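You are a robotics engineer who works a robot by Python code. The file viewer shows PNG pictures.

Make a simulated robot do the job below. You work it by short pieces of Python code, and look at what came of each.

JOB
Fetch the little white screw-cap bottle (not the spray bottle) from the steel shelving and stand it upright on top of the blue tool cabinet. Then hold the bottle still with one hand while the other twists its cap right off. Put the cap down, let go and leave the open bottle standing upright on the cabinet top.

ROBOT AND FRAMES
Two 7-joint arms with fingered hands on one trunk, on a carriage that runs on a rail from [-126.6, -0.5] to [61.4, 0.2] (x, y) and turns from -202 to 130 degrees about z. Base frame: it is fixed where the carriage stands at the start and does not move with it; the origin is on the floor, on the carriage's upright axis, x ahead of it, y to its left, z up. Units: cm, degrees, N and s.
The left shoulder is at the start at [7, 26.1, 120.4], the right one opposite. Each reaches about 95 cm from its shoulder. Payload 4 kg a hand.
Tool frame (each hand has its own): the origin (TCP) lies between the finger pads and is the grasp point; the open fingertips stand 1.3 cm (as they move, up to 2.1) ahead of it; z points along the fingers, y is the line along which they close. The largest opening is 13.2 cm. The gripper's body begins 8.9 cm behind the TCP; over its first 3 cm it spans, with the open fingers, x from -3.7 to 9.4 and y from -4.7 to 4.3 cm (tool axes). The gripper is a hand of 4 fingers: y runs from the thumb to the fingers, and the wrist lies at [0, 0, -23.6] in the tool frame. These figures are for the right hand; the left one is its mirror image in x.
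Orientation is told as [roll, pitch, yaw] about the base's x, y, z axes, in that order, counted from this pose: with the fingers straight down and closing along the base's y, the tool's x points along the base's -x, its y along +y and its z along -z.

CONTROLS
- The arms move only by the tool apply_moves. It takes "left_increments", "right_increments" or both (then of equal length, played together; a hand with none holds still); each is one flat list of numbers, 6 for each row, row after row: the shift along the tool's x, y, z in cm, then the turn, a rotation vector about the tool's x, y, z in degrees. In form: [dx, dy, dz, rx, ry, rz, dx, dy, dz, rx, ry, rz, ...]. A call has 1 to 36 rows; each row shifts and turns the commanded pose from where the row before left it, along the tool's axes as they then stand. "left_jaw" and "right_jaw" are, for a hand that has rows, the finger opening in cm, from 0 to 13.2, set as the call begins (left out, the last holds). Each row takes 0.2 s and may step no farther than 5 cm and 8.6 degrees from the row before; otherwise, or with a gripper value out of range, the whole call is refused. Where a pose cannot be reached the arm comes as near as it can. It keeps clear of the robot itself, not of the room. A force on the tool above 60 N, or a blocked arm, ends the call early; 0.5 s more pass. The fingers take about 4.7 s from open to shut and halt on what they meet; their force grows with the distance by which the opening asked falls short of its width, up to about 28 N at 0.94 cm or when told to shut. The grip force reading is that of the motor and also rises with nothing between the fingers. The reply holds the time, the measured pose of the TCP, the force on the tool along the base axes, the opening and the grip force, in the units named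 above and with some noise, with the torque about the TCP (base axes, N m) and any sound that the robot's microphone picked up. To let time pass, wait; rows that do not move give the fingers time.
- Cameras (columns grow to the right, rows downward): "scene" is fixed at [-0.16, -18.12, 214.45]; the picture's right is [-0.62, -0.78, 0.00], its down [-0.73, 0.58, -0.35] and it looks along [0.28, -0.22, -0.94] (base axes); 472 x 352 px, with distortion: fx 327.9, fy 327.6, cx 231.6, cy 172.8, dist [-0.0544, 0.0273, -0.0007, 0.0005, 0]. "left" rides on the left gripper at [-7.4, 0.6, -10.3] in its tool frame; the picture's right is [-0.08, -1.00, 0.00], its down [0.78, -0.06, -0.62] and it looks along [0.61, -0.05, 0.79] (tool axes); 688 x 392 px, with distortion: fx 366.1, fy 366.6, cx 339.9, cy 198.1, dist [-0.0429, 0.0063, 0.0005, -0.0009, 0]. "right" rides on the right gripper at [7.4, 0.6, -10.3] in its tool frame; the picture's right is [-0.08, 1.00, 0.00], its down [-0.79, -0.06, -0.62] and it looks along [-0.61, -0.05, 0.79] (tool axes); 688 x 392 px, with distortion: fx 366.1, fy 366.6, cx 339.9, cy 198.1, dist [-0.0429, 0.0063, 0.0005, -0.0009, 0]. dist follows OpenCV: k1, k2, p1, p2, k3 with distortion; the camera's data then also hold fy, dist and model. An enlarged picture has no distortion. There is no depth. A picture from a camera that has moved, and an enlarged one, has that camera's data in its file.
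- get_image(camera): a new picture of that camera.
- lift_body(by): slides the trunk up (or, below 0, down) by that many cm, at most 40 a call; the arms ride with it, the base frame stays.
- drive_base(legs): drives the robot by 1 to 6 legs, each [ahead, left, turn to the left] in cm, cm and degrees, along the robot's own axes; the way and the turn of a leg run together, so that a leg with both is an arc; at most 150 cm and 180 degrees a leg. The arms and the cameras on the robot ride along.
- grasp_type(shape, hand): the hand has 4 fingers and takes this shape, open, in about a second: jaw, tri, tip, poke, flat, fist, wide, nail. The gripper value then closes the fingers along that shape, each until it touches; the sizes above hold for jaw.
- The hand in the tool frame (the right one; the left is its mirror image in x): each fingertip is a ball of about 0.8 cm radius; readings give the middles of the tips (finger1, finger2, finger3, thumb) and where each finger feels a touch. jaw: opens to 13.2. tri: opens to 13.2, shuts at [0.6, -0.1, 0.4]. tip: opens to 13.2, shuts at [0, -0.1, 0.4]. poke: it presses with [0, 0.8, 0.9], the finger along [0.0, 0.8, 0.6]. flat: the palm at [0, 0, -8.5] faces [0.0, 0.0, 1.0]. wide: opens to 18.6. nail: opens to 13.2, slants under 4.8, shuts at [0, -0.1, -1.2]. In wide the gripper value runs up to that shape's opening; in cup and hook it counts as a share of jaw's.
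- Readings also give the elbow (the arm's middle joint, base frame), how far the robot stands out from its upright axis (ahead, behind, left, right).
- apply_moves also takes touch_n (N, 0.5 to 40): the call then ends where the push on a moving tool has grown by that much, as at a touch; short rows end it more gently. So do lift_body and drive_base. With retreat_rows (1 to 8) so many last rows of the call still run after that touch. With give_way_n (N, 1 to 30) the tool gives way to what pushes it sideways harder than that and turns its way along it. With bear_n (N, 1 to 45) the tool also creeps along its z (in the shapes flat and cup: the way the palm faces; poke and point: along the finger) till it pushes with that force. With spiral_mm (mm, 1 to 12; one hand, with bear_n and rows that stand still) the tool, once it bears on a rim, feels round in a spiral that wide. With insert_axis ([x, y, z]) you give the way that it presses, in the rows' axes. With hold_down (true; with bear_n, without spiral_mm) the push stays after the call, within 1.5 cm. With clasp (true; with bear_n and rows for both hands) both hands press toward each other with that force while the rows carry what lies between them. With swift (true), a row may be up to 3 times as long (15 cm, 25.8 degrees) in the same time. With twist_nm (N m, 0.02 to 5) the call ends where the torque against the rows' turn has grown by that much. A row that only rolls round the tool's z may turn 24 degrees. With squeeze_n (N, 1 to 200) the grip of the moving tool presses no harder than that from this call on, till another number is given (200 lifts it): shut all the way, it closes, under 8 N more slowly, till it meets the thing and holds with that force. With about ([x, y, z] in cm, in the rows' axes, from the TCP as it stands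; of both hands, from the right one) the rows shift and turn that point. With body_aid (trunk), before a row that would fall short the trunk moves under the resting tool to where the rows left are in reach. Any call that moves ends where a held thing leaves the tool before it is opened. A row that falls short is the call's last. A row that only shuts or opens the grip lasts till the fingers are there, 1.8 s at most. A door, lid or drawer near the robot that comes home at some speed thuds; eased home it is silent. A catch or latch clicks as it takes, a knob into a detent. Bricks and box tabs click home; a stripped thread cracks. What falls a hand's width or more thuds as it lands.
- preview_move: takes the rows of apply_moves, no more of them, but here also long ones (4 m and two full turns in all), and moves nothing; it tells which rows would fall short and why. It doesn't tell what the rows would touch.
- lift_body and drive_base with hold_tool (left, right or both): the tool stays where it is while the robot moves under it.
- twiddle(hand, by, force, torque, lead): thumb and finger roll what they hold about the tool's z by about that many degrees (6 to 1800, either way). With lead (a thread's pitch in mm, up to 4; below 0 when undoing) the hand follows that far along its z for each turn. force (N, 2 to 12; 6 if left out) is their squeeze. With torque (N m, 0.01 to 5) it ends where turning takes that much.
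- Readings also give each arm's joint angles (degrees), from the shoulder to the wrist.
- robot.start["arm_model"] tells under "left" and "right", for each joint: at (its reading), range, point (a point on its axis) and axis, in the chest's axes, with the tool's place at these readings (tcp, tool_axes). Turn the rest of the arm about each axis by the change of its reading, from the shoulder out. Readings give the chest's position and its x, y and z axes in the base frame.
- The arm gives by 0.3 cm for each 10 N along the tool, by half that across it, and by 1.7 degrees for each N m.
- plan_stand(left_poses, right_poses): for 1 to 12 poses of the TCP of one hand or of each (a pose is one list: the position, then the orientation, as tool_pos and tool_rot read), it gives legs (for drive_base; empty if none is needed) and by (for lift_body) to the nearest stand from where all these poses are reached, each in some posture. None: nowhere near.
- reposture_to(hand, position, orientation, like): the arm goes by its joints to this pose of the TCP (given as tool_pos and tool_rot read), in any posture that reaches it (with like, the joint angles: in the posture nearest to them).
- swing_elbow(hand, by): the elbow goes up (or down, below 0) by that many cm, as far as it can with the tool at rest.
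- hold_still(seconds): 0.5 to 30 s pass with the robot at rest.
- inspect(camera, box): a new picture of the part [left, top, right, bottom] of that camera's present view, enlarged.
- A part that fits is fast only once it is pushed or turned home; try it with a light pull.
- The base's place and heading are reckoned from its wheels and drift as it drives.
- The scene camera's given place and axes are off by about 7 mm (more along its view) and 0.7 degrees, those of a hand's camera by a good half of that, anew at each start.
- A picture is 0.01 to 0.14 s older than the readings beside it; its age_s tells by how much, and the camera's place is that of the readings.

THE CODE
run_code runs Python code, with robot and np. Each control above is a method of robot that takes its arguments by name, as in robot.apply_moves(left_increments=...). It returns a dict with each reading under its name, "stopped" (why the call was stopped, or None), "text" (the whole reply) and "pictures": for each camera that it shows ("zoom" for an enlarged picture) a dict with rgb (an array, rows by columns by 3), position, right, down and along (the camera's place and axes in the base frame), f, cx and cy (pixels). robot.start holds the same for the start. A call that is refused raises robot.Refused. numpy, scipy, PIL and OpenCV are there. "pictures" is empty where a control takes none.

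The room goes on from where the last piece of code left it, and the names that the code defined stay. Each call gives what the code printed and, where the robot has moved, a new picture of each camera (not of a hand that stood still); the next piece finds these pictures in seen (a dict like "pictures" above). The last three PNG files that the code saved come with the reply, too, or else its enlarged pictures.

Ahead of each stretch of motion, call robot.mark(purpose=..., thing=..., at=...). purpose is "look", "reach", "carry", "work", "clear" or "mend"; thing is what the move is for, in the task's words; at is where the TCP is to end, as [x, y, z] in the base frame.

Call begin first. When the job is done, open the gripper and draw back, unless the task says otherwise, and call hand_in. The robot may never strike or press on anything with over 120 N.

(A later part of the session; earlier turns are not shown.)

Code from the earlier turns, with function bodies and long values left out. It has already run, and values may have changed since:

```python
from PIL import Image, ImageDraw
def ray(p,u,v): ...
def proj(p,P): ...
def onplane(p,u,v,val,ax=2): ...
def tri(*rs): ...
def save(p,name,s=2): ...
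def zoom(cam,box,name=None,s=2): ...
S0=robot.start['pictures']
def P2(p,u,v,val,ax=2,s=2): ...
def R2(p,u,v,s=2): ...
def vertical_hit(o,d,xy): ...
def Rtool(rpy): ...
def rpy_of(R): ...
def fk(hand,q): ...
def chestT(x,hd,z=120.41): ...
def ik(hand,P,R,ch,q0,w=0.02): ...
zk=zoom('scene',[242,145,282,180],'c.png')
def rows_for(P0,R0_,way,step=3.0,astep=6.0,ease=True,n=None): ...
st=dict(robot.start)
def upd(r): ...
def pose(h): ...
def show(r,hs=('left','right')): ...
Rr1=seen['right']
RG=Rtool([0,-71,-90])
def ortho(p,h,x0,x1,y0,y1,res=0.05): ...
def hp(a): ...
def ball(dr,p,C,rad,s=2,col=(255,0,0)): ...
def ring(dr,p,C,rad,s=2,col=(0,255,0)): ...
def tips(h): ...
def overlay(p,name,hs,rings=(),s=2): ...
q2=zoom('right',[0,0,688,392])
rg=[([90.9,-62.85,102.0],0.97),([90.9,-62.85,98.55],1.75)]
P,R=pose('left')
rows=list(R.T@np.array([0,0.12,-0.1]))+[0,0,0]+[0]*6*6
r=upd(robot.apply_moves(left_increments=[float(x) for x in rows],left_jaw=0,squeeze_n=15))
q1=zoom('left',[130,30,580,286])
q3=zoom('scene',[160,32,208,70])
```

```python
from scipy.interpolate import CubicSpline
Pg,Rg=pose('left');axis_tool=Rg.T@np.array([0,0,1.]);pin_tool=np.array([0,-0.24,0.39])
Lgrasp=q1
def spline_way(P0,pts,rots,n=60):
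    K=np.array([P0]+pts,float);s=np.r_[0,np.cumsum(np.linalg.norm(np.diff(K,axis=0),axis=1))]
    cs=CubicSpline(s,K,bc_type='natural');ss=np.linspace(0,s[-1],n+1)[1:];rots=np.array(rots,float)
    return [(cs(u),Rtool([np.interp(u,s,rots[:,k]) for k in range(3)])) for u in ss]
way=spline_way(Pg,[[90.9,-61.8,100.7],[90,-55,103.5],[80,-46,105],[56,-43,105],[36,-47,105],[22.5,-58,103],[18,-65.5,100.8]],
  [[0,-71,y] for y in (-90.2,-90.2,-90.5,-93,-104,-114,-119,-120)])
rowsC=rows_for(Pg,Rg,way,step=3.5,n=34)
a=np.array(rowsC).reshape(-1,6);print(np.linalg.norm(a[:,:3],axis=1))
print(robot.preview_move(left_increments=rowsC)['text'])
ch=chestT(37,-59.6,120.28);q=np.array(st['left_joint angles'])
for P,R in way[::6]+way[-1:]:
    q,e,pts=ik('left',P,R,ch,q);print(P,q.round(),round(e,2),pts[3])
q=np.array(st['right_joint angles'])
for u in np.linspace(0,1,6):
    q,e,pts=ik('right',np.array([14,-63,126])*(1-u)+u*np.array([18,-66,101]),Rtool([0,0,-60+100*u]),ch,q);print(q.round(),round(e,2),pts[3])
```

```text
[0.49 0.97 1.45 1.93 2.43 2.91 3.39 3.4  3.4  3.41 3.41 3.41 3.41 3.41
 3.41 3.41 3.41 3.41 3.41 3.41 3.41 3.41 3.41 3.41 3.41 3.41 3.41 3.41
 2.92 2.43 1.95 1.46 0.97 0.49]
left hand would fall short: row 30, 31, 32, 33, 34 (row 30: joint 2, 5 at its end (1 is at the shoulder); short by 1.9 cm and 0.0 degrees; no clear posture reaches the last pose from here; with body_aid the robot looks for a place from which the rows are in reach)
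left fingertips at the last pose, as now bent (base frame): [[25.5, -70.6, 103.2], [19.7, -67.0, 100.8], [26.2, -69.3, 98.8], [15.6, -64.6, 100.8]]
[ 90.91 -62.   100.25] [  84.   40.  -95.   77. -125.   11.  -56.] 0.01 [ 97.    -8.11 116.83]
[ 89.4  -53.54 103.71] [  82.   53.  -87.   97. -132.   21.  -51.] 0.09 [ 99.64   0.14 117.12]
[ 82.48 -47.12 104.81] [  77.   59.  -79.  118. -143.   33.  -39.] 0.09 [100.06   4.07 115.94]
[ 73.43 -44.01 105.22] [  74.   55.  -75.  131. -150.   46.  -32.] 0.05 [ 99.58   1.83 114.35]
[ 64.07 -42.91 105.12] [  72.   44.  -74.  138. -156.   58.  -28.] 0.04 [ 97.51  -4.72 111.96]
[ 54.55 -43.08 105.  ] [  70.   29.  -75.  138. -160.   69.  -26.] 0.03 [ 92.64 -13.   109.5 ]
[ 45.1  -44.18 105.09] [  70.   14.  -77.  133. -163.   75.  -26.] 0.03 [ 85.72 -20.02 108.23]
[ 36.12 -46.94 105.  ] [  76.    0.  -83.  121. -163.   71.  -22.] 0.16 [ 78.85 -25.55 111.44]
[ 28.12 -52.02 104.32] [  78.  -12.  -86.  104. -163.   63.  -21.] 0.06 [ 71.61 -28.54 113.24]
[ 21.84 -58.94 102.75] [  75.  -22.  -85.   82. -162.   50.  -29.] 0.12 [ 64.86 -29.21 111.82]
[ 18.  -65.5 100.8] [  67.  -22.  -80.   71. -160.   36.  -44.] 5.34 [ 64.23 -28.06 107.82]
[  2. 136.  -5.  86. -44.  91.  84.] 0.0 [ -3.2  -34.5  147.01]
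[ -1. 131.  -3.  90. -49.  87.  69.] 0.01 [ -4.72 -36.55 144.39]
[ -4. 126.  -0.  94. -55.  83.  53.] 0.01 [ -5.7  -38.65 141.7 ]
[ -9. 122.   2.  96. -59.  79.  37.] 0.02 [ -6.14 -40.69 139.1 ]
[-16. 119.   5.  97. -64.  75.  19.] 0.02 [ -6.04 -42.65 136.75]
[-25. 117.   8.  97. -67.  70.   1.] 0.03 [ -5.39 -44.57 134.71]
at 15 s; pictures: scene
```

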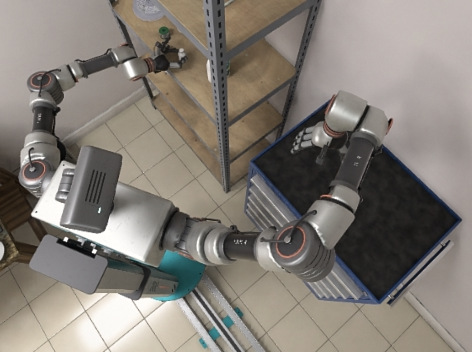

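```python
way1=spline_way(Pg,[[90.9,-61.8,100.7],[89.5,-55,103.3],[80,-47,104.5],[66,-45,104.5]],
  [[0,-71,y] for y in (-90.2,-90.2,-90.5,-94,-100)])
way2=spline_way(way1[-1][0],[[55,-52,104],[48,-60,102.5],[45,-65.5,100.5],[45,-65.5,97.5]],[[0,-71,y] for y in (-100,-104,-107,-108,-108)])
rowsC=rows_for(Pg,Rg,way1+way2,step=3.5,n=30)
print(robot.preview_move(left_increments=rowsC)['text'])
q=np.array(st['left_joint angles'])
for P,R in (way1+way2)[9::10]:
    q,e,pts=ik('left',P,R,ch,q);print(P,q.round(),round(e,2),pts[3])
q=np.array(st['right_joint angles'])
for u in np.linspace(0,1,6):
    q,e,pts=ik('right',np.array([14,-63,126])*(1-u)+u*np.array([45,-66,101]),Rtool([0,0,-60+110*u]),ch,q);print(q.round(),round(e,2),pts[3])
print(robot.preview_move(right_increments=rows_for(*pose('right'),[([45,-66,101],Rtool([0,0,50]))]))['text'])
```

```text
every row is in reach
left fingertips at the last pose, as now bent (base frame): [[53.4, -68.8, 99.9], [46.9, -66.6, 97.5], [53.8, -67.4, 95.5], [42.5, -65.0, 97.5]]
[ 90.52 -58.7  102.72] [  84.   46.  -91.   85. -127.   16.  -55.] 0.04 [ 98.39  -4.7  117.4 ]
[ 88.2  -52.63 103.59] [  80.   54.  -85.  101. -134.   23.  -49.] 0.07 [ 99.7    0.78 116.53]
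[ 83.63 -48.61 104.22] [  77.   58.  -80.  113. -141.   30.  -42.] 0.05 [ 99.96   3.26 115.73]
[ 77.98 -46.39 104.59] [  74.   57.  -76.  123. -147.   38.  -37.] 0.04 [ 99.76   2.73 114.7 ]
[ 72.04 -45.39 104.63] [  72.   52.  -74.  129. -151.   46.  -33.] 0.03 [ 99.1    0.02 113.36]
[ 66.  -45.  104.5] [  71.   45.  -74.  133. -155.   53.  -30.] 0.02 [ 97.66  -4.12 111.72]
[ 61.07 -47.87 104.46] [  71.   35.  -74.  129. -157.   58.  -30.] 0.01 [ 94.96  -9.72 110.54]
[ 56.46 -50.89 104.19] [  71.   26.  -75.  123. -158.   59.  -30.] 0.01 [ 91.75 -14.36 109.74]
[ 52.46 -54.24 103.5 ] [  71.   19.  -77.  116. -160.   58.  -31.] 0.01 [ 88.42 -17.96 109.19]
[ 48.94 -58.53 102.68] [  72.   12.  -78.  106. -160.   53.  -33.] 0.02 [ 84.85 -21.09 109.13]
[ 45.77 -63.99 101.85] [  73.    4.  -79.   92. -159.   47.  -35.] 0.03 [ 80.56 -24.12 109.67]
[ 45.  -65.5  97.5] [  69.    1.  -81.   86. -163.   42.  -35.] 0.01 [ 78.84 -24.2  107.45]
[  2. 136.  -5.  86. -44.  91.  84.] 0.0 [ -3.2  -34.5  147.01]
[ -7. 135.   3.  91. -46.  84.  71.] 0.01 [ -1.41 -38.18 146.01]
[-19. 136.  11.  93. -47.  77.  57.] 0.02 [  1.86 -42.19 144.98]
[-31. 139.  19.  92. -48.  71.  41.] 0.02 [  6.36 -46.15 143.48]
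[-43. 144.  26.  89. -49.  66.  24.] 0.03 [ 11.68 -49.66 141.08]
[-58. 146.  41.  81. -57.  68.  10.] 0.07 [ 15.92 -53.45 135.23]
every row is in reach
right fingertips at the last pose, as now bent (base frame): [[37.9, -63.1, 100.5], [39.3, -61.3, 100.5], [40.8, -59.5, 100.5], [50.8, -70.9, 100.6]]
at 15 s; pictures: scene
```

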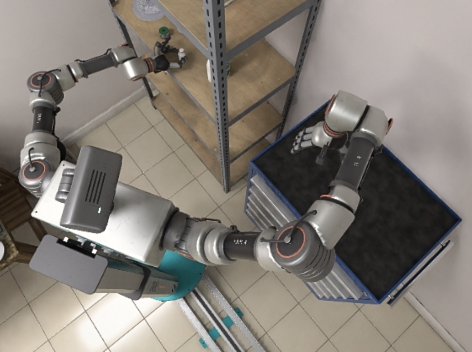

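```python
robot.mark(purpose='carry',thing='little white screw-cap bottle',at=[15,-65.5,97.8])
way1=spline_way(Pg,[[90.9,-61.8,100.7],[89.5,-55,103.3],[79,-46.5,104.5],[62,-44,104.5]],
  [[0,-71,y] for y in (-90.2,-90.2,-90.5,-94,-100)])
r=upd(robot.apply_moves(left_increments=rows_for(Pg,Rg,way1,step=3.2)));show(r,['left'])
if r['stopped'] is None and r['left_gripper_width']>2.8 and r['left_tool_pos'][1]>-46:
    hd=np.radians(r['robot x, y, heading'][2]-0.2)
    r=upd(robot.drive_base(legs=[[-23*np.cos(hd),23*np.sin(hd),0]]));show(r)
q1=zoom('left',[130,30,580,286],'a.png')
```

```text
t 18.8 stopped None base [36.58, 0.08, -59.6] chest [37.04, 0.13, 120.26]
left tool_pos=[62.01, -44.12, 104.69] tool_rot=[-0.4, -71.2, -99.4] ft_force=[0.5, 0.2, -0.5] ft_torque=[0.03, -0.02, -0.01] gripper_width=3.14 gripper_force=15.3 fingertips=[[-2.37, 7.68, 0.29], [0.0, 2.12, 0.36], [2.25, 7.72, 0.32], [-0.04, -2.58, 0.29]] joint angles=[68.6, 38.6, -72.4, 136.2, -158.1, 62.7, -28.3] elbow=[95.87, -7.27, 109.75]
{'left_touch': [None, [-0.01, 1.61, 0.47], None, [-0.08, -1.91, 0.26]]}
t 21.1 stopped None base [14.19, 0.28, -59.7] chest [14.45, 0.12, 120.26]
left tool_pos=[39.56, -44.2, 104.64] tool_rot=[-0.4, -71.0, -99.3] ft_force=[-0.5, 0.2, -0.3] ft_torque=[0.01, -0.02, 0.03] gripper_width=3.14 gripper_force=15.2 fingertips=[[-2.37, 7.68, 0.29], [0.0, 2.12, 0.36], [2.25, 7.72, 0.32], [-0.04, -2.58, 0.29]] joint angles=[68.6, 38.6, -72.4, 136.2, -158.1, 62.6, -28.3] elbow=[73.26, -7.53, 109.75]
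right tool_pos=[-8.31, -62.97, 126.22] tool_rot=[0.0, 0.1, -59.6] ft_force=[0.0, -0.3, 0.6] ft_torque=[-0.01, 0.0, -0.01] gripper_width=13.19 gripper_force=0.1 fingertips=[[2.31, 7.37, 0.57], [-0.06, 7.45, 0.42], [-2.34, 7.4, 0.49], [0.02, -7.53, 0.39]] joint angles=[1.2, 136.5, -5.0, 85.5, -43.5, 91.0, 83.3] elbow=[-25.45, -34.63, 147.0]
{'left_touch': [None, [-0.07, 1.56, 0.41], None, [-0.02, -1.91, 0.31]]}
at 21 s; pictures: scene, right, left, a.png
```

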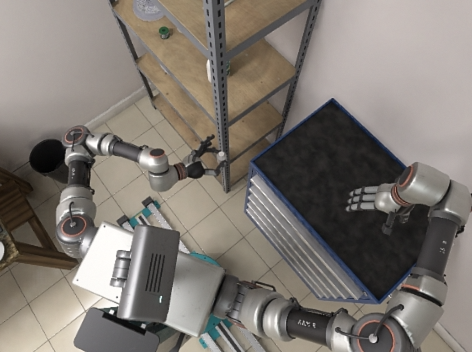

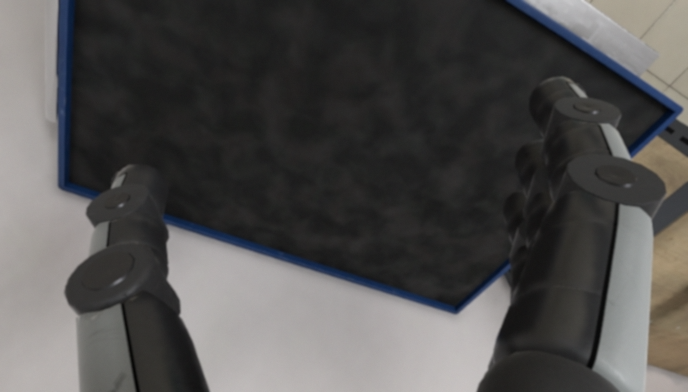

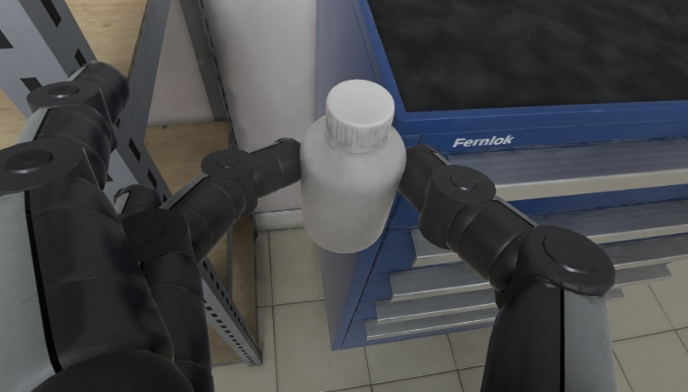

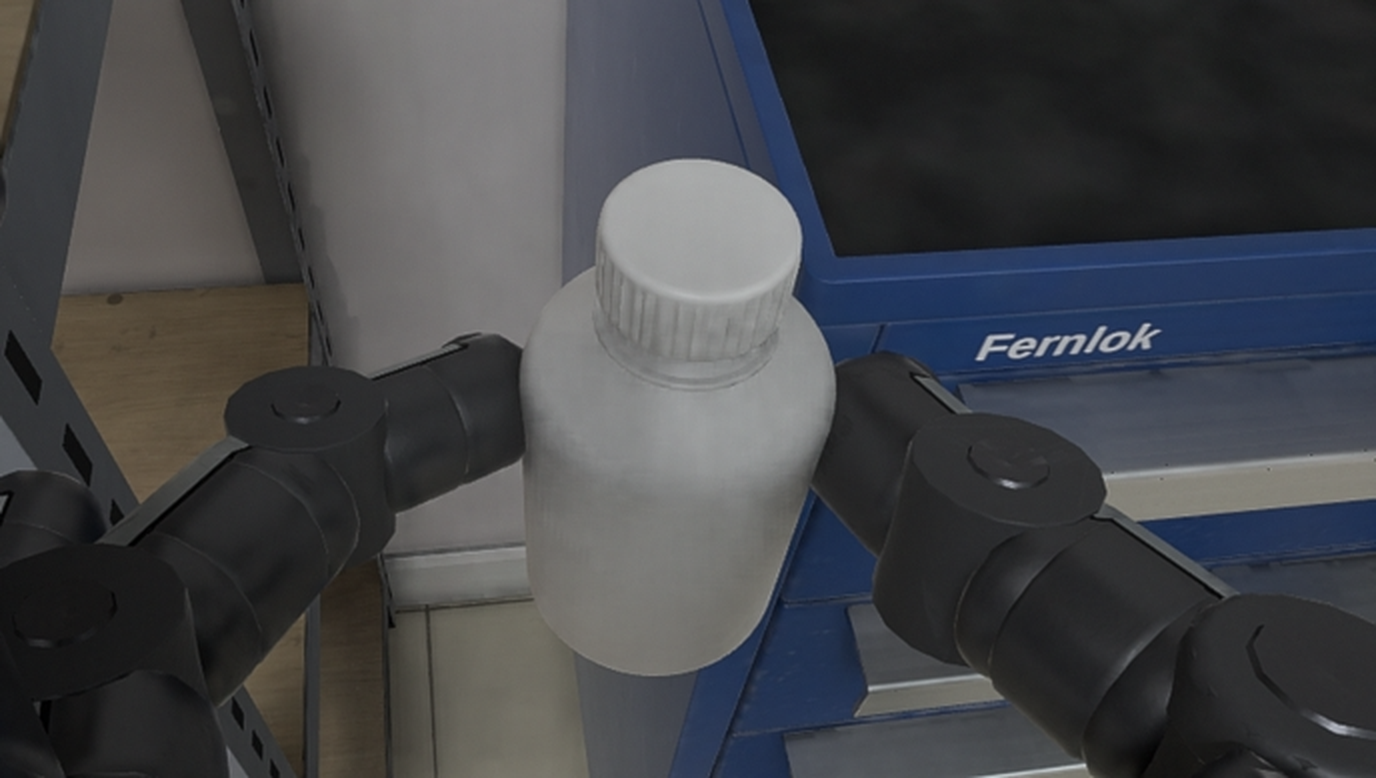

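```python
print('rim inner corner',tri(R2(zk,282,328),R2(q1,835,256)),'front rim',P2(q1,1376,227,96))
Rr2=seen['right'];print(tri(R2(zk,236,318),ray(Rr2,684,109)),tri(ray(Rr1,546,16),ray(Rr2,684,109)),tri(ray(Rr1,348,280),ray(Rr2,456,314)))
P,R=pose('left')
way2=spline_way(P,[[27,-51,104.3],[18.5,-60.5,102.5],[15,-65.5,99.8]],[[0,-71,y] for y in (-99.7,-105,-109,-110)])
rows2=rows_for(P,R,way2,step=3.0)
print(robot.preview_move(left_increments=rows2)['text'])
```

```text
rim inner corner (array([ 32.89, -54.87,  97.19]), [0.12790347959834245, 0.1279034795983376]) front rim [ 17.06 -56.03  96.  ]
(array([ 33.69, -54.24,  96.71]), [0.3211948461371807, 0.3211948461371958]) (array([ 33.13, -54.  ,  96.98]), [0.005064495314940675, 0.005064495314942547]) (array([ 33.59, -99.59,  96.66]), [0.055171039472568024, 0.05517103947257177])
every row is in reach
left fingertips at the last pose, as now bent (base frame): [[21.7, -69.0, 101.8], [16.7, -66.5, 99.6], [22.2, -67.6, 97.5], [12.3, -64.8, 99.7]]
at 21 s; pictures: scene
```

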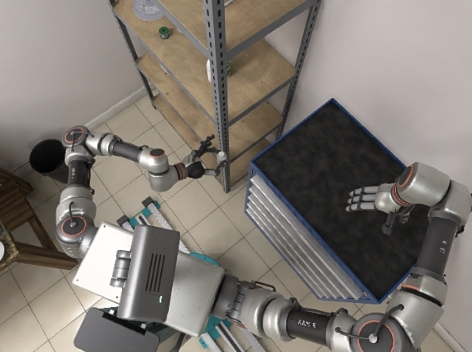

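```python
robot.mark(purpose='carry',thing='little white screw-cap bottle',at=[15,-65,98.7])
way2=spline_way(P,[[27,-51,104.6],[18.5,-60.3,103],[15,-65,100.0]],[[0,-71,y] for y in (-99.7,-105,-109,-110)])
r=upd(robot.apply_moves(left_increments=rows_for(P,R,way2,step=3.0)));show(r,['left'])
if r['stopped'] is None:
    P,R=pose('left')
    r=upd(robot.apply_moves(left_increments=rows_for(P,R,[(P+[0,0,-2.2],R)],step=0.2,ease=False),touch_n=2.5));print(r['text'])
q1=zoom('left',[130,30,580,286],'a.png')
uv=proj(S0['scene'],[16,-63,100])[0]
q3=zoom('scene',[int(uv[0]-32),int(uv[1]-24),int(uv[0]+32),int(uv[1]+24)]);overlay(q3,'c.png',['left'])
```

```text
t 24.6 stopped None base [14.19, 0.28, -59.7] chest [14.38, 0.09, 120.27]
left tool_pos=[14.9, -64.88, 99.88] tool_rot=[-0.1, -70.9, -109.9] ft_force=[-0.3, 0.6, 1.1] ft_torque=[0.01, -0.05, 0.02] gripper_width=3.13 gripper_force=15.2 fingertips=[[-2.37, 7.68, 0.29], [0.01, 2.0, 0.46], [2.25, 7.72, 0.32], [-0.04, -2.56, 0.28]] joint angles=[69.0, -7.1, -79.0, 83.9, -163.2, 46.7, -36.3] elbow=[51.03, -26.33, 107.75]
{'left_touch': [None, [0.05, 1.59, 0.51], None, [0.0, -1.87, 0.25]]}
t: 25.6
left_tool_pos: [14.86, -64.85, 99.88]
left_tool_rot: [0.1, -71.0, -110.0]
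left_ft_force: [-0.5, 0.4, 1.8]
left_ft_torque: [0.0, -0.05, 0.01]
left_gripper_width: 3.13
left_gripper_force: 15.4
left_shape: tip
left_fingertips: [[-2.37, 7.68, 0.29], [0.01, 2.0, 0.46], [2.25, 7.72, 0.32], [-0.04, -2.56, 0.28]]
left_touch: [-, [0.03, 1.54, 0.58], -, [-0.05, -1.73, 0.37]]
left_joint angles: [68.9, -7.1, -79.0, 84.1, -163.5, 46.8, -36.3]
left_elbow: [51.06, -25.87, 107.67]
right_tool_pos: [-8.37, -62.95, 126.37]
right_tool_rot: [0.0, 0.1, -59.6]
right_ft_force: [-0.8, 0.9, 0.6]
right_ft_torque: [0.01, -0.04, 0.0]
right_gripper_width: 13.19
right_gripper_force: 0.1
right_shape: jaw
right_fingertips: [[2.31, 7.37, 0.57], [-0.06, 7.45, 0.42], [-2.34, 7.4, 0.49], [0.02, -7.53, 0.39]]
right_joint angles: [1.1, 136.5, -5.0, 85.5, -43.5, 91.0, 83.3]
right_elbow: [-25.45, -34.63, 147.0]
left joints allow a turn about the tool's z of: [130.0, -220.0]
trunk travel left (down, up): [-68.0, 26.0]
robot x, y, heading: [14.18, 0.28, -59.7]
stands out: [64.1, 91.9, 64.9, 146.2]
chest position: [14.37, 0.06, 120.26]
chest axes: [[0.5058, -0.8626, 0.0001], [0.8626, 0.5058, 0.0], [0.0, 0.0001, 1.0]]
stopped in row 3 (left hand): the force on the tool changed by as much as was asked; the commanded pose now lies on the row's line, as far along as the tool got
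at 26 s; pictures: scene, left, a.png, c.png
```

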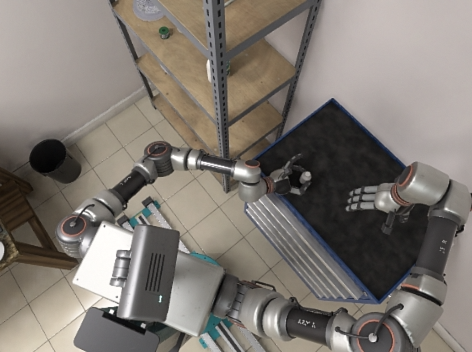

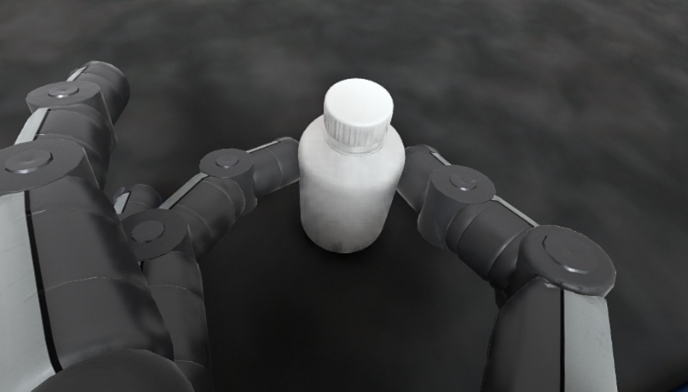

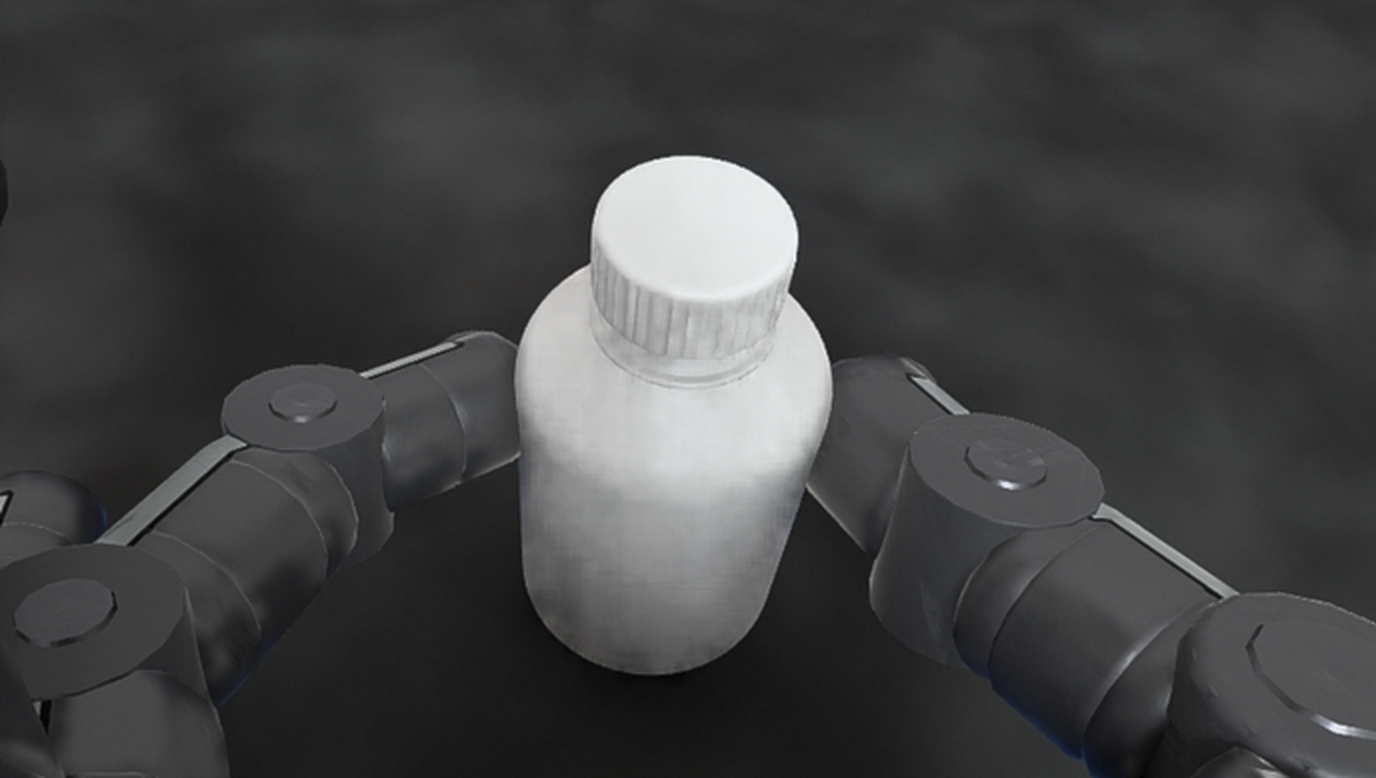

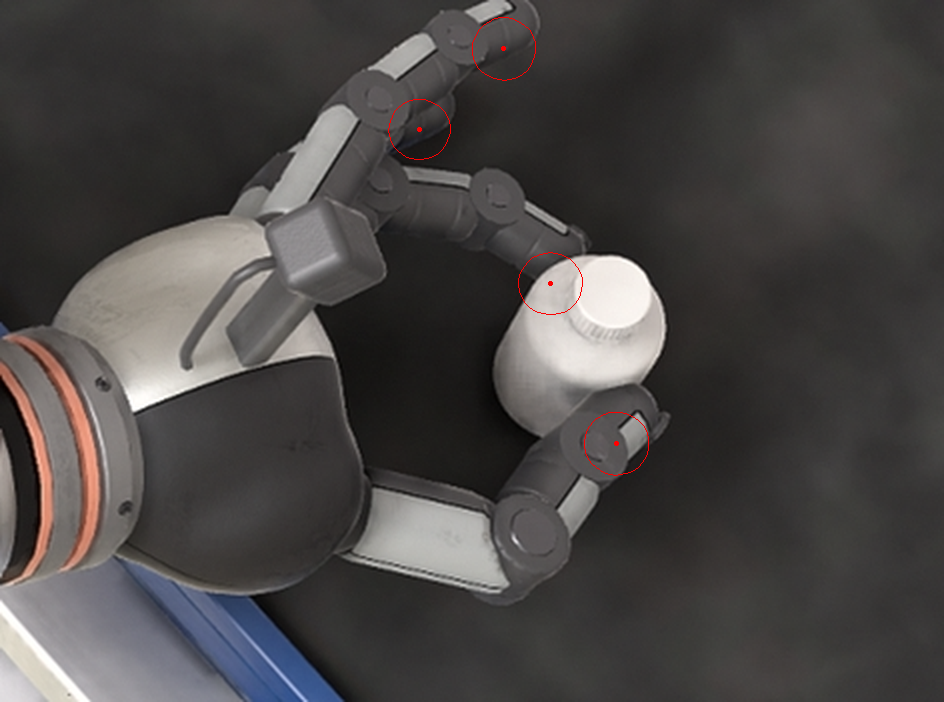

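```python
Lplaced=q1;Splaced=q3
PL,RL=pose('left');B=PL+RL@np.array([0,-0.17,0.42]);print('axis',B)
robot.mark(purpose='reach',thing='cap of the bottle',at=[float(B[0]),float(B[1]),103.2])
r=upd(robot.grasp_type(shape='tip',hand='right'));print(r['left_ft_force'],r['left_ft_torque'])
P,R=pose('right')
way=spline_way(P,[[8.5,-65,119],[B[0]-1,B[1],112.5],[B[0],B[1],106.0]],[[0,0,y] for y in (-59.6,48,62,62)])
rows=rows_for(P,R,way,step=2.5,astep=7.5)
pv=robot.preview_move(right_increments=rows)['text'];print(len(rows)//6,pv)
if pv.startswith('every'):
    r=upd(robot.apply_moves(right_increments=rows,right_jaw=4.0));print(r['text'])
    rg=[([B[0],B[1],103.2],0.97),([B[0],B[1],96.65],1.65)]
    q1=zoom('left',[130,0,580,256]);overlay(q1,'a.png',['left','right'],rg)
    q2=zoom('right',[100,0,580,273]);overlay(q2,'b.png',['left','right'],rg)
    q3=zoom('scene',[int(uv[0]-28),int(uv[1]-24),int(uv[0]+36),int(uv[1]+24)]);overlay(q3,'c.png',['left','right'],rg)
```

```text
axis [ 14.57 -65.17  99.74]
[-1.1, 0.3, 1.9] [-0.02, -0.05, 0.02]
26 every row is in reach
right fingertips at the last pose, as now bent (base frame): [[4.6, -62.6, 106.9], [8.0, -61.8, 105.4], [6.8, -58.5, 106.9], [21.2, -68.8, 105.6]]
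t: 32.2
left_tool_pos: [14.86, -64.85, 99.88]
left_tool_rot: [0.1, -71.0, -110.0]
left_ft_force: [-0.3, 1.3, 2.4]
left_ft_torque: [-0.02, -0.03, -0.01]
left_gripper_width: 3.13
left_gripper_force: 14.9
left_shape: tip
left_fingertips: [[-2.37, 7.68, 0.29], [0.01, 2.0, 0.46], [2.25, 7.72, 0.32], [-0.04, -2.56, 0.28]]
left_touch: [-, [-0.03, 1.62, 0.5], -, [0.05, -1.73, 0.36]]
left_joint angles: [69.0, -7.1, -79.0, 84.1, -163.4, 46.8, -36.3]
left_elbow: [51.06, -25.87, 107.67]
right_tool_pos: [14.57, -65.26, 105.94]
right_tool_rot: [0.0, 0.1, 61.6]
right_ft_force: [0.6, 0.5, 0.2]
right_ft_torque: [0.01, -0.01, 0.01]
right_gripper_width: 4.07
right_gripper_force: 0.1
right_shape: tip
right_fingertips: [[2.28, 9.8, -0.89], [0.01, 2.65, 0.5], [-2.38, 10.26, -1.21], [-0.06, -2.91, 0.3]]
right_joint angles: [-43.6, 139.2, 30.4, 89.6, -54.1, 69.5, -7.5]
right_elbow: [-13.26, -50.12, 139.56]
right joints allow a turn about the tool's z of: [180.0, -170.0]
trunk travel left (down, up): [-68.0, 26.0]
robot x, y, heading: [14.19, 0.28, -59.7]
stands out: [64.1, 91.9, 64.9, 146.2]
chest position: [14.52, 0.15, 120.19]
chest axes: [[0.5058, -0.8626, 0.0002], [0.8626, 0.5058, -0.0001], [0.0, 0.0002, 1.0]]
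at 32 s; pictures: scene, right, a.png, b.png, c.png
```

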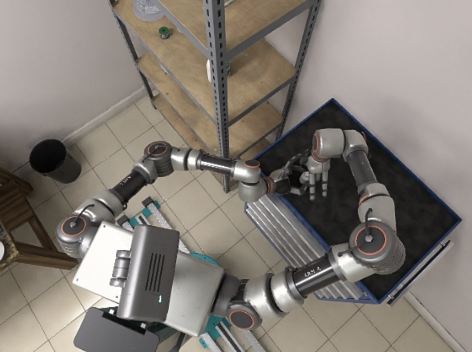

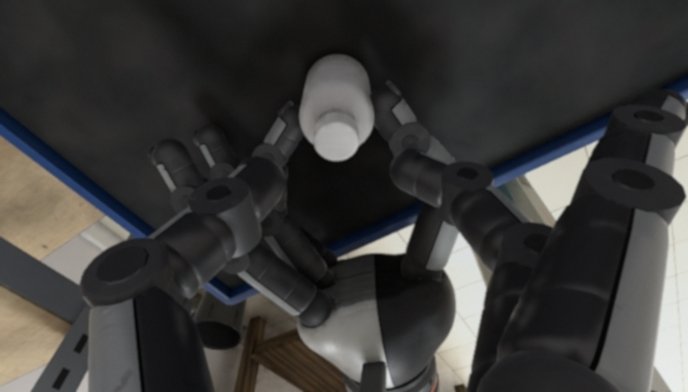

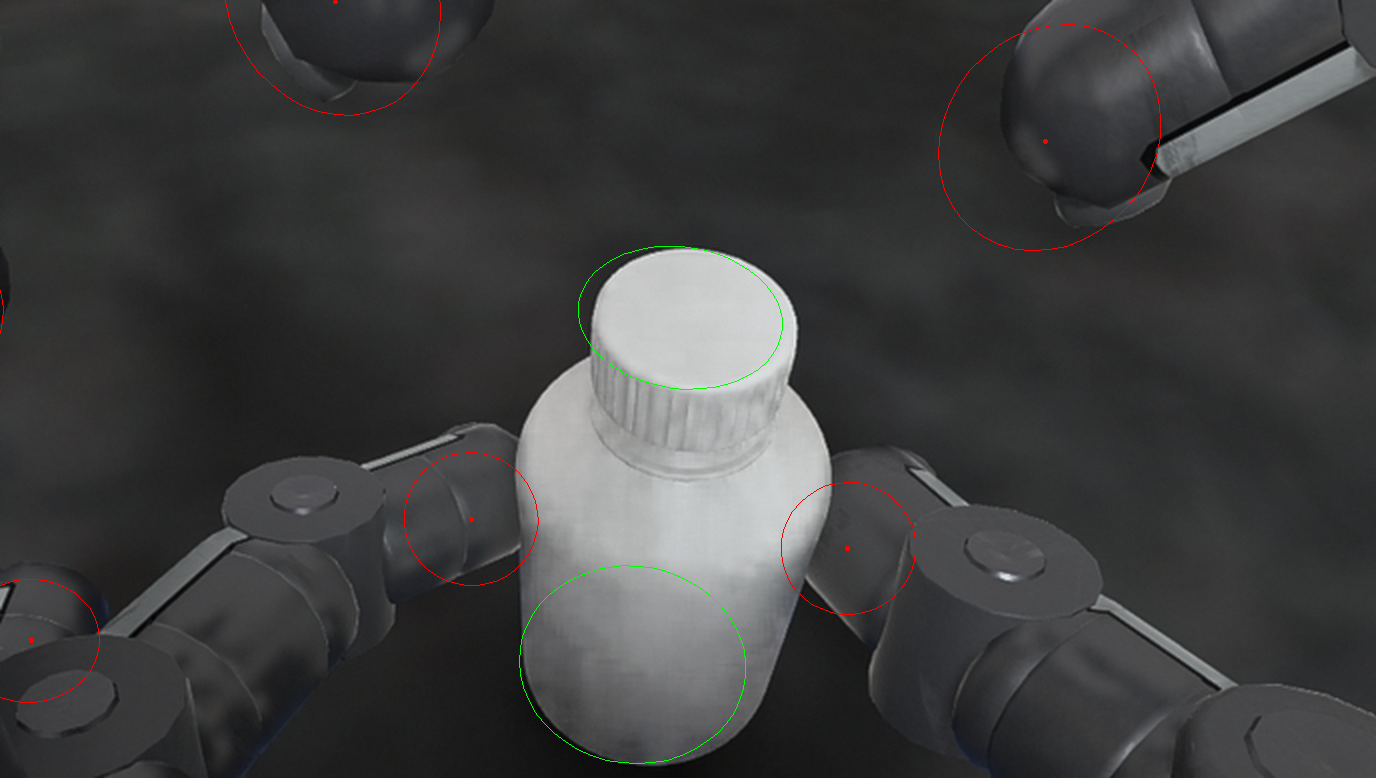

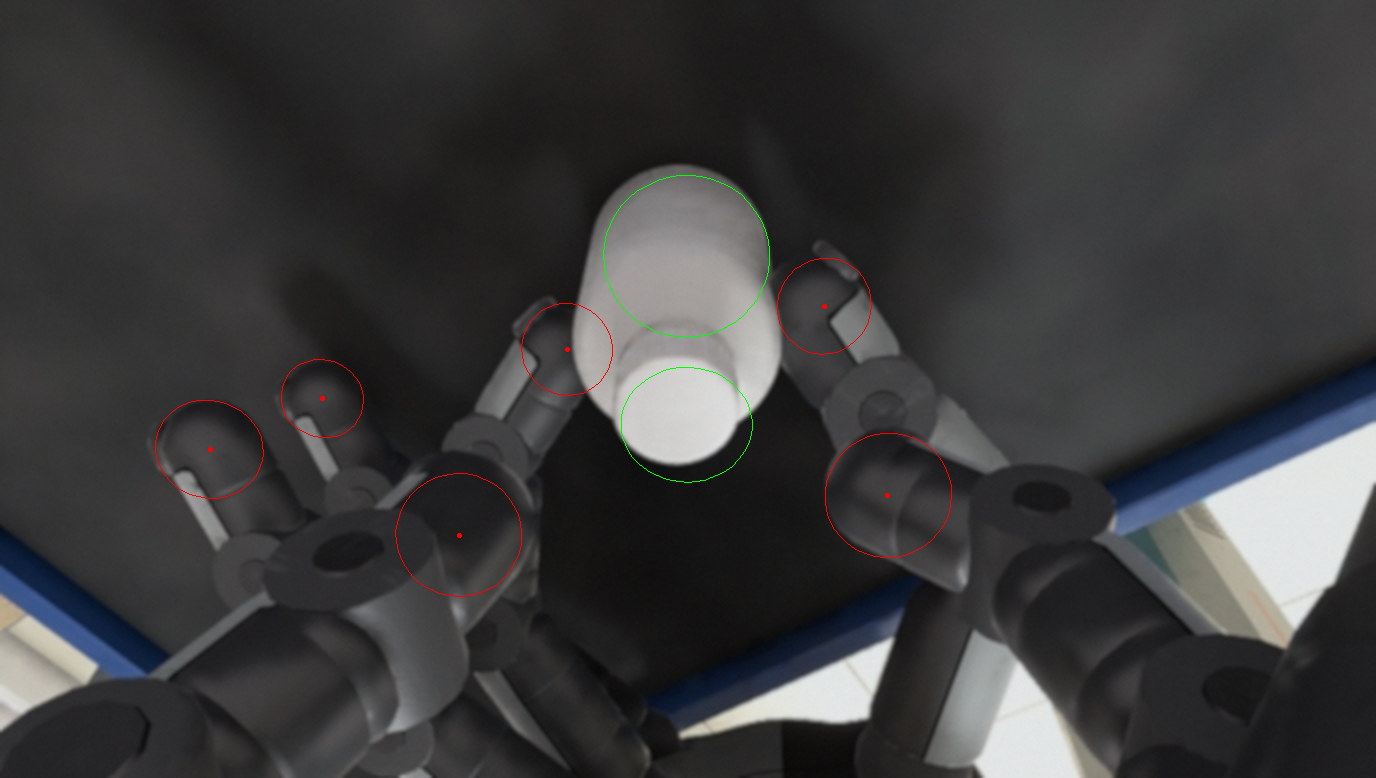

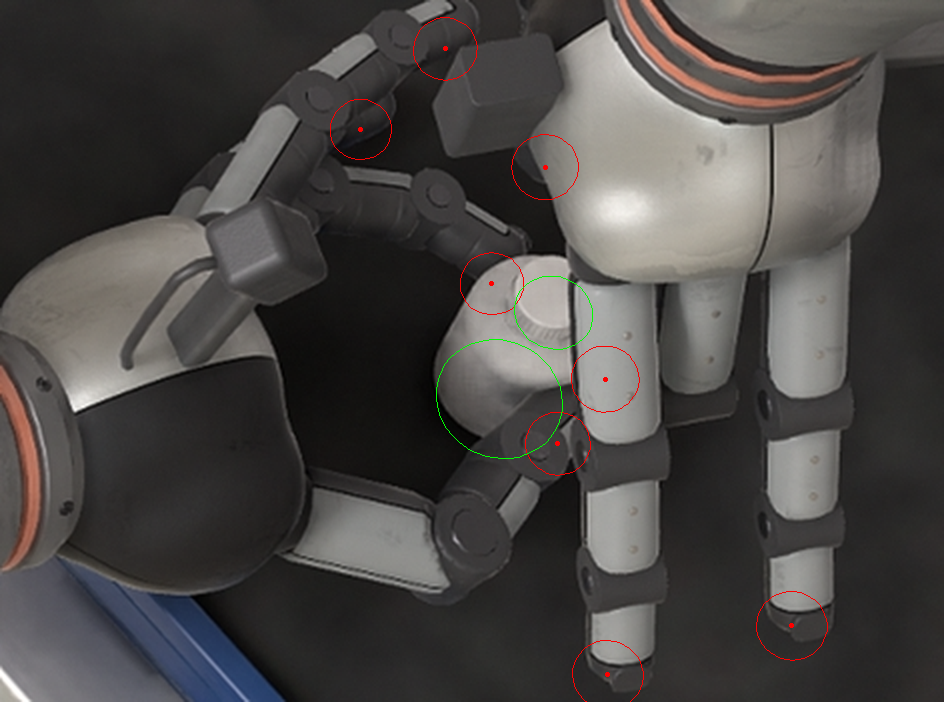

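```python
capT=tri(R2(q1,695,321),R2(q2,676,411));print('cap top',capT)
print('R f2',tri(R2(q1,1105,105),R2(q2,885,492)),tips('right')[1])
print('R th',tri(R2(q1,385,-28),R2(q2,468,515)),tips('right')[3])
print('L f2',tri(R2(q1,485,490),R2(q2,565,348)),tips('left')[1])
print('L th',tri(R2(q1,868,515),R2(q2,820,306)),tips('left')[3])
print('L f3',tri(R2(q1,40,624),R2(q2,322,398)),tips('left')[2])
o,d=R2(q1,686,452);hv=(o-capT[0])[:2];hv/=np.linalg.norm(hv)
print('cap lower edge',vertical_hit(o,d,capT[0][:2]+0.95*hv),'ring',vertical_hit(*R2(q1,682,480),capT[0][:2]+0.95*hv),'base',vertical_hit(*R2(q1,645,767),capT[0][:2]+1.6*hv))
```

```text
cap top (array([ 14.49, -65.32, 103.  ]), [0.1411628590960789, 0.1411628590960767])
R f2 (array([ 12.04, -64.08, 105.68]), [0.212313737573737, 0.21231373757373537]) [ 12.23 -64.01 105.44]
R th (array([ 16.76, -66.81, 105.73]), [0.04190492928856039, 0.04190492928854321]) [ 17.16 -66.59 105.64]
L f2 (array([ 16.43, -66.09, 100.07]), [0.05045909941536383, 0.05045909941537364]) [ 16.59 -65.94  99.72]
L th (array([ 12.26, -64.41, 100.27]), [0.11882360507160766, 0.11882360507160268]) [ 12.36 -64.24  99.83]
L f3 (array([ 22.09, -67.15,  97.88]), [0.023192563856490996, 0.023192563856510157]) [ 22.27 -67.07  97.65]
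cap lower edge [ 14.69 -64.35 102.17] ring [ 14.68 -64.35 101.74] base [ 14.85 -63.7   96.19]
at 32 s; pictures: none, as the robot has not moved
```

```python
robot.mark(purpose='reach',thing='cap of the bottle',at=[14.55,-65.1,102.87])
P,R=pose('right')
r=upd(robot.apply_moves(right_increments=rows_for(P,R,[([14.56,-65.11,102.87],Rtool([0,0,66]))],step=0.8),right_jaw=3.0));show(r)
def both(rg=()):
    global q1,q2
    q1=zoom('left',[200,0,500,171]);overlay(q1,'a.png',['right'],rg)
    q2=zoom('right',[190,85,490,256]);overlay(q2,'b.png',['right'],rg)
both([([14.72,-65.18,102.85],0.97)])
```

```text
t 33.6 stopped None base [14.19, 0.28, -59.7] chest [14.52, 0.15, 120.22]
left tool_pos=[14.87, -64.85, 99.88] tool_rot=[0.1, -71.0, -110.0] ft_force=[-0.7, 0.4, 2.1] ft_torque=[0.02, 0.01, 0.01] gripper_width=3.13 gripper_force=14.5 fingertips=[[-2.37, 7.68, 0.29], [0.01, 2.0, 0.46], [2.25, 7.72, 0.32], [-0.04, -2.56, 0.28]] joint angles=[69.0, -7.1, -79.0, 84.1, -163.4, 46.8, -36.3] elbow=[51.06, -25.87, 107.67]
right tool_pos=[14.51, -65.16, 102.8] tool_rot=[0.1, 0.0, 66.2] ft_force=[-0.4, -0.1, -0.7] ft_torque=[-0.02, -0.03, 0.02] gripper_width=3.0 gripper_force=0.0 fingertips=[[2.3, 9.74, -0.76], [0.04, 2.18, 0.49], [-2.38, 10.26, -1.21], [0.03, -2.53, 0.38]] joint angles=[-47.0, 138.2, 31.4, 90.8, -56.9, 66.8, -10.0] elbow=[-13.27, -50.7, 137.96]
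{'left_touch': [None, [-0.01, 1.58, 0.42], None, [-0.02, -1.86, 0.32]]}
at 34 s; pictures: scene, right, a.png, b.png
```

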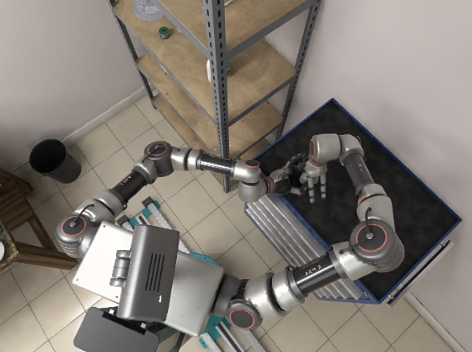

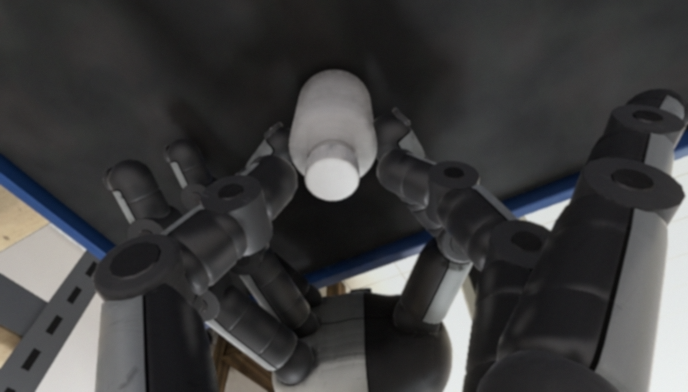

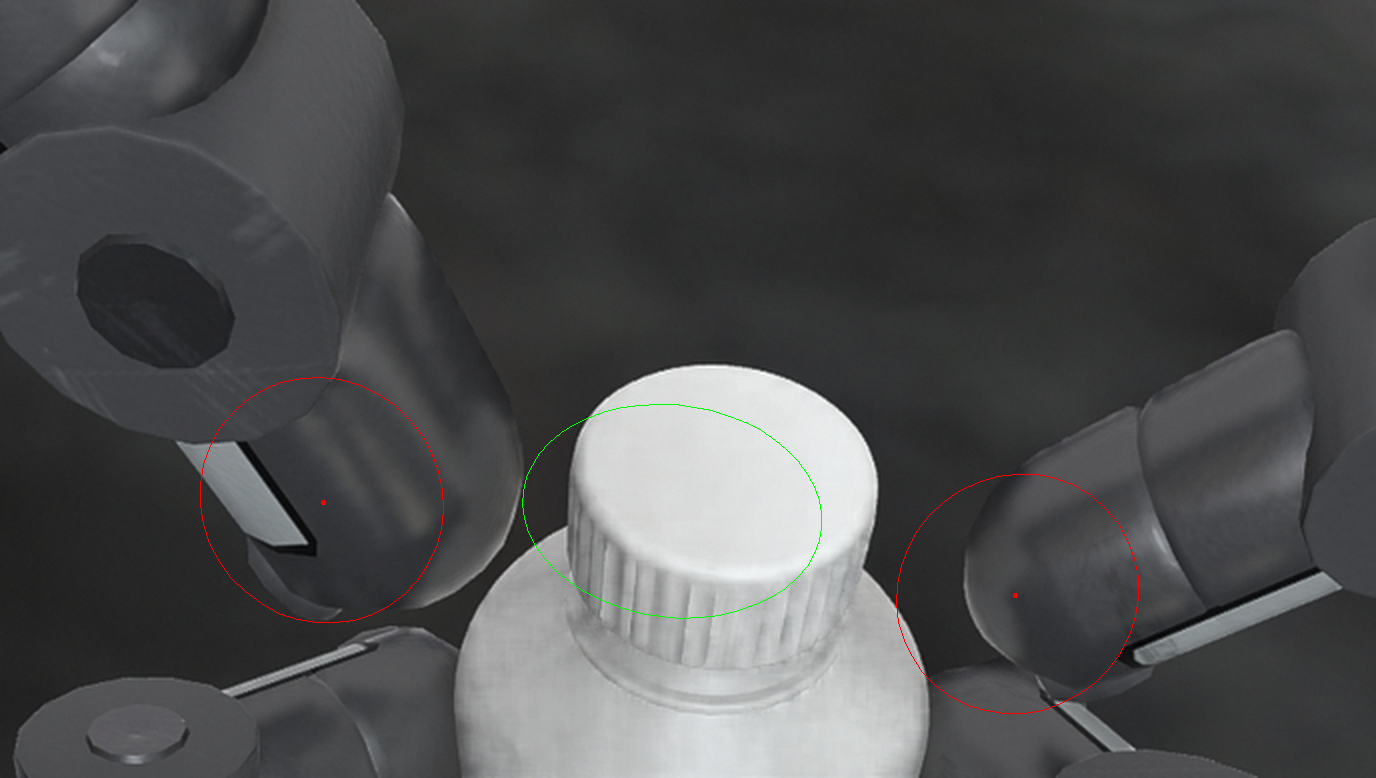

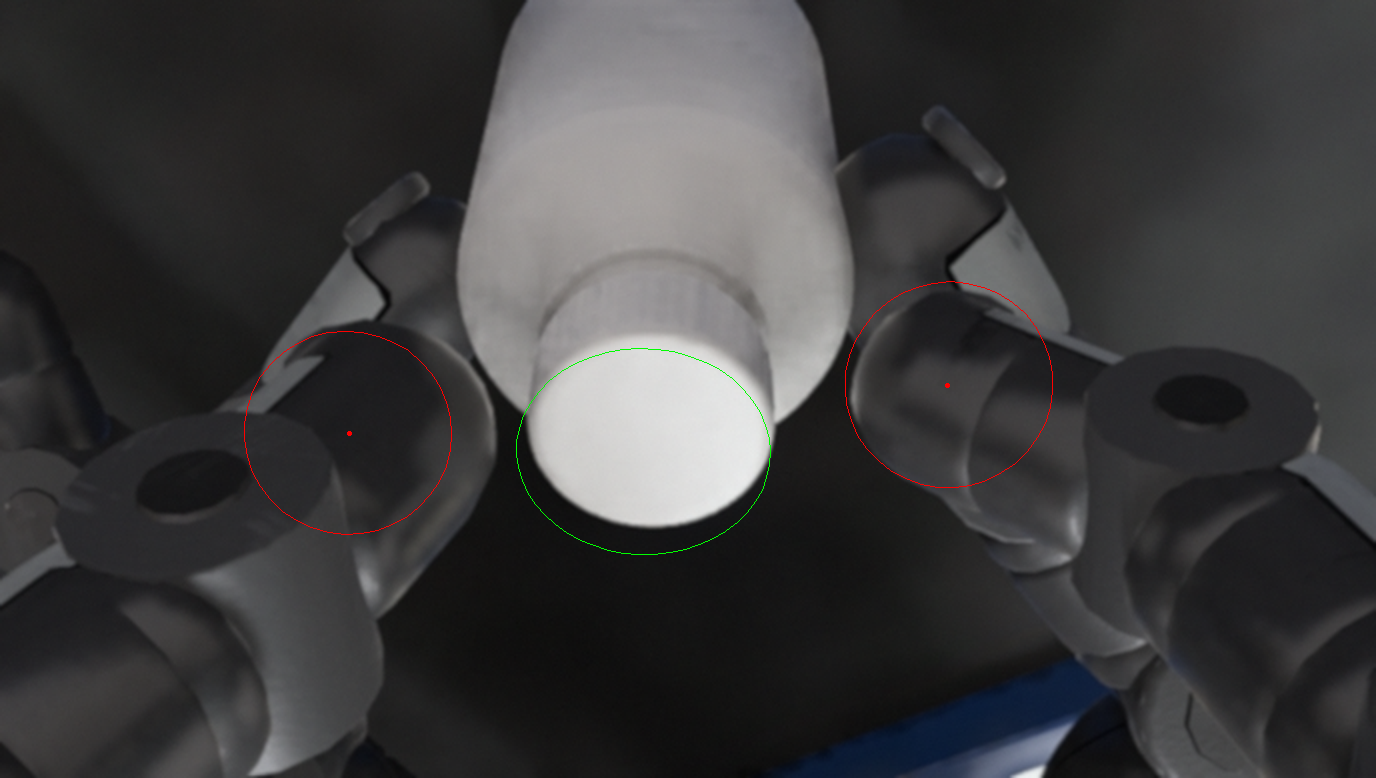

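```python
robot.mark(purpose='work',thing='cap of the bottle',at=[14.5,-65.2,102.8])
rows=[0.1,0,0.04,0,0,0]+[0]*6*5
r=upd(robot.apply_moves(right_increments=rows,left_increments=[0]*len(rows),right_jaw=0,squeeze_n=22));print(r['text'])
both()
```

```text
t: 35.3
left_tool_pos: [14.89, -64.65, 99.84]
left_tool_rot: [0.2, -71.0, -110.2]
left_ft_force: [-1.1, 1.2, 1.2]
left_mean force: [-0.46, 0.84, 1.85]
left_ft_torque: [-0.05, -0.04, -0.05]
left_gripper_width: 3.1
left_gripper_force: 22.7
left_shape: tip
left_fingertips: [[-2.37, 7.68, 0.29], [0.01, 2.0, 0.46], [2.25, 7.72, 0.32], [-0.08, -2.5, 0.15]]
left_touch: [-, [0.0, 1.58, 0.49], -, [0.02, -1.81, 0.33]]
left_joint angles: [69.0, -7.1, -79.0, 84.2, -163.4, 46.8, -36.3]
left_elbow: [51.28, -26.45, 107.81]
right_tool_pos: [14.63, -65.13, 102.79]
right_tool_rot: [0.1, 0.0, 66.2]
right_ft_force: [1.3, -1.1, 0.6]
right_mean force: [0.32, -0.7, 0.05]
right_ft_torque: [-0.02, 0.03, 0.01]
right_gripper_width: 1.5
right_gripper_force: 9.7
right_shape: tip
right_fingertips: [[2.32, 8.74, 0.01], [-0.01, 1.45, 0.5], [-2.32, 8.93, -0.21], [0.0, -1.73, 0.25]]
right_touch: [-, [-0.12, 0.89, 0.43], -, [-0.13, -1.14, 0.35]]
right_joint angles: [-47.2, 138.3, 31.4, 90.5, -56.9, 66.9, -10.2]
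right_elbow: [-13.22, -50.8, 137.86]
left joints allow a turn about the tool's z of: [130.0, -220.0]
right joints allow a turn about the tool's z of: [190.0, -170.0]
trunk travel left (down, up): [-68.0, 26.0]
robot x, y, heading: [14.19, 0.28, -59.7]
stands out: [64.4, 91.9, 64.9, 146.2]
chest position: [14.51, 0.14, 120.22]
chest axes: [[0.5058, -0.8626, 0.0001], [0.8626, 0.5058, 0.0], [0.0, 0.0001, 1.0]]
at 35 s; pictures: scene, right, a.png, b.png
```

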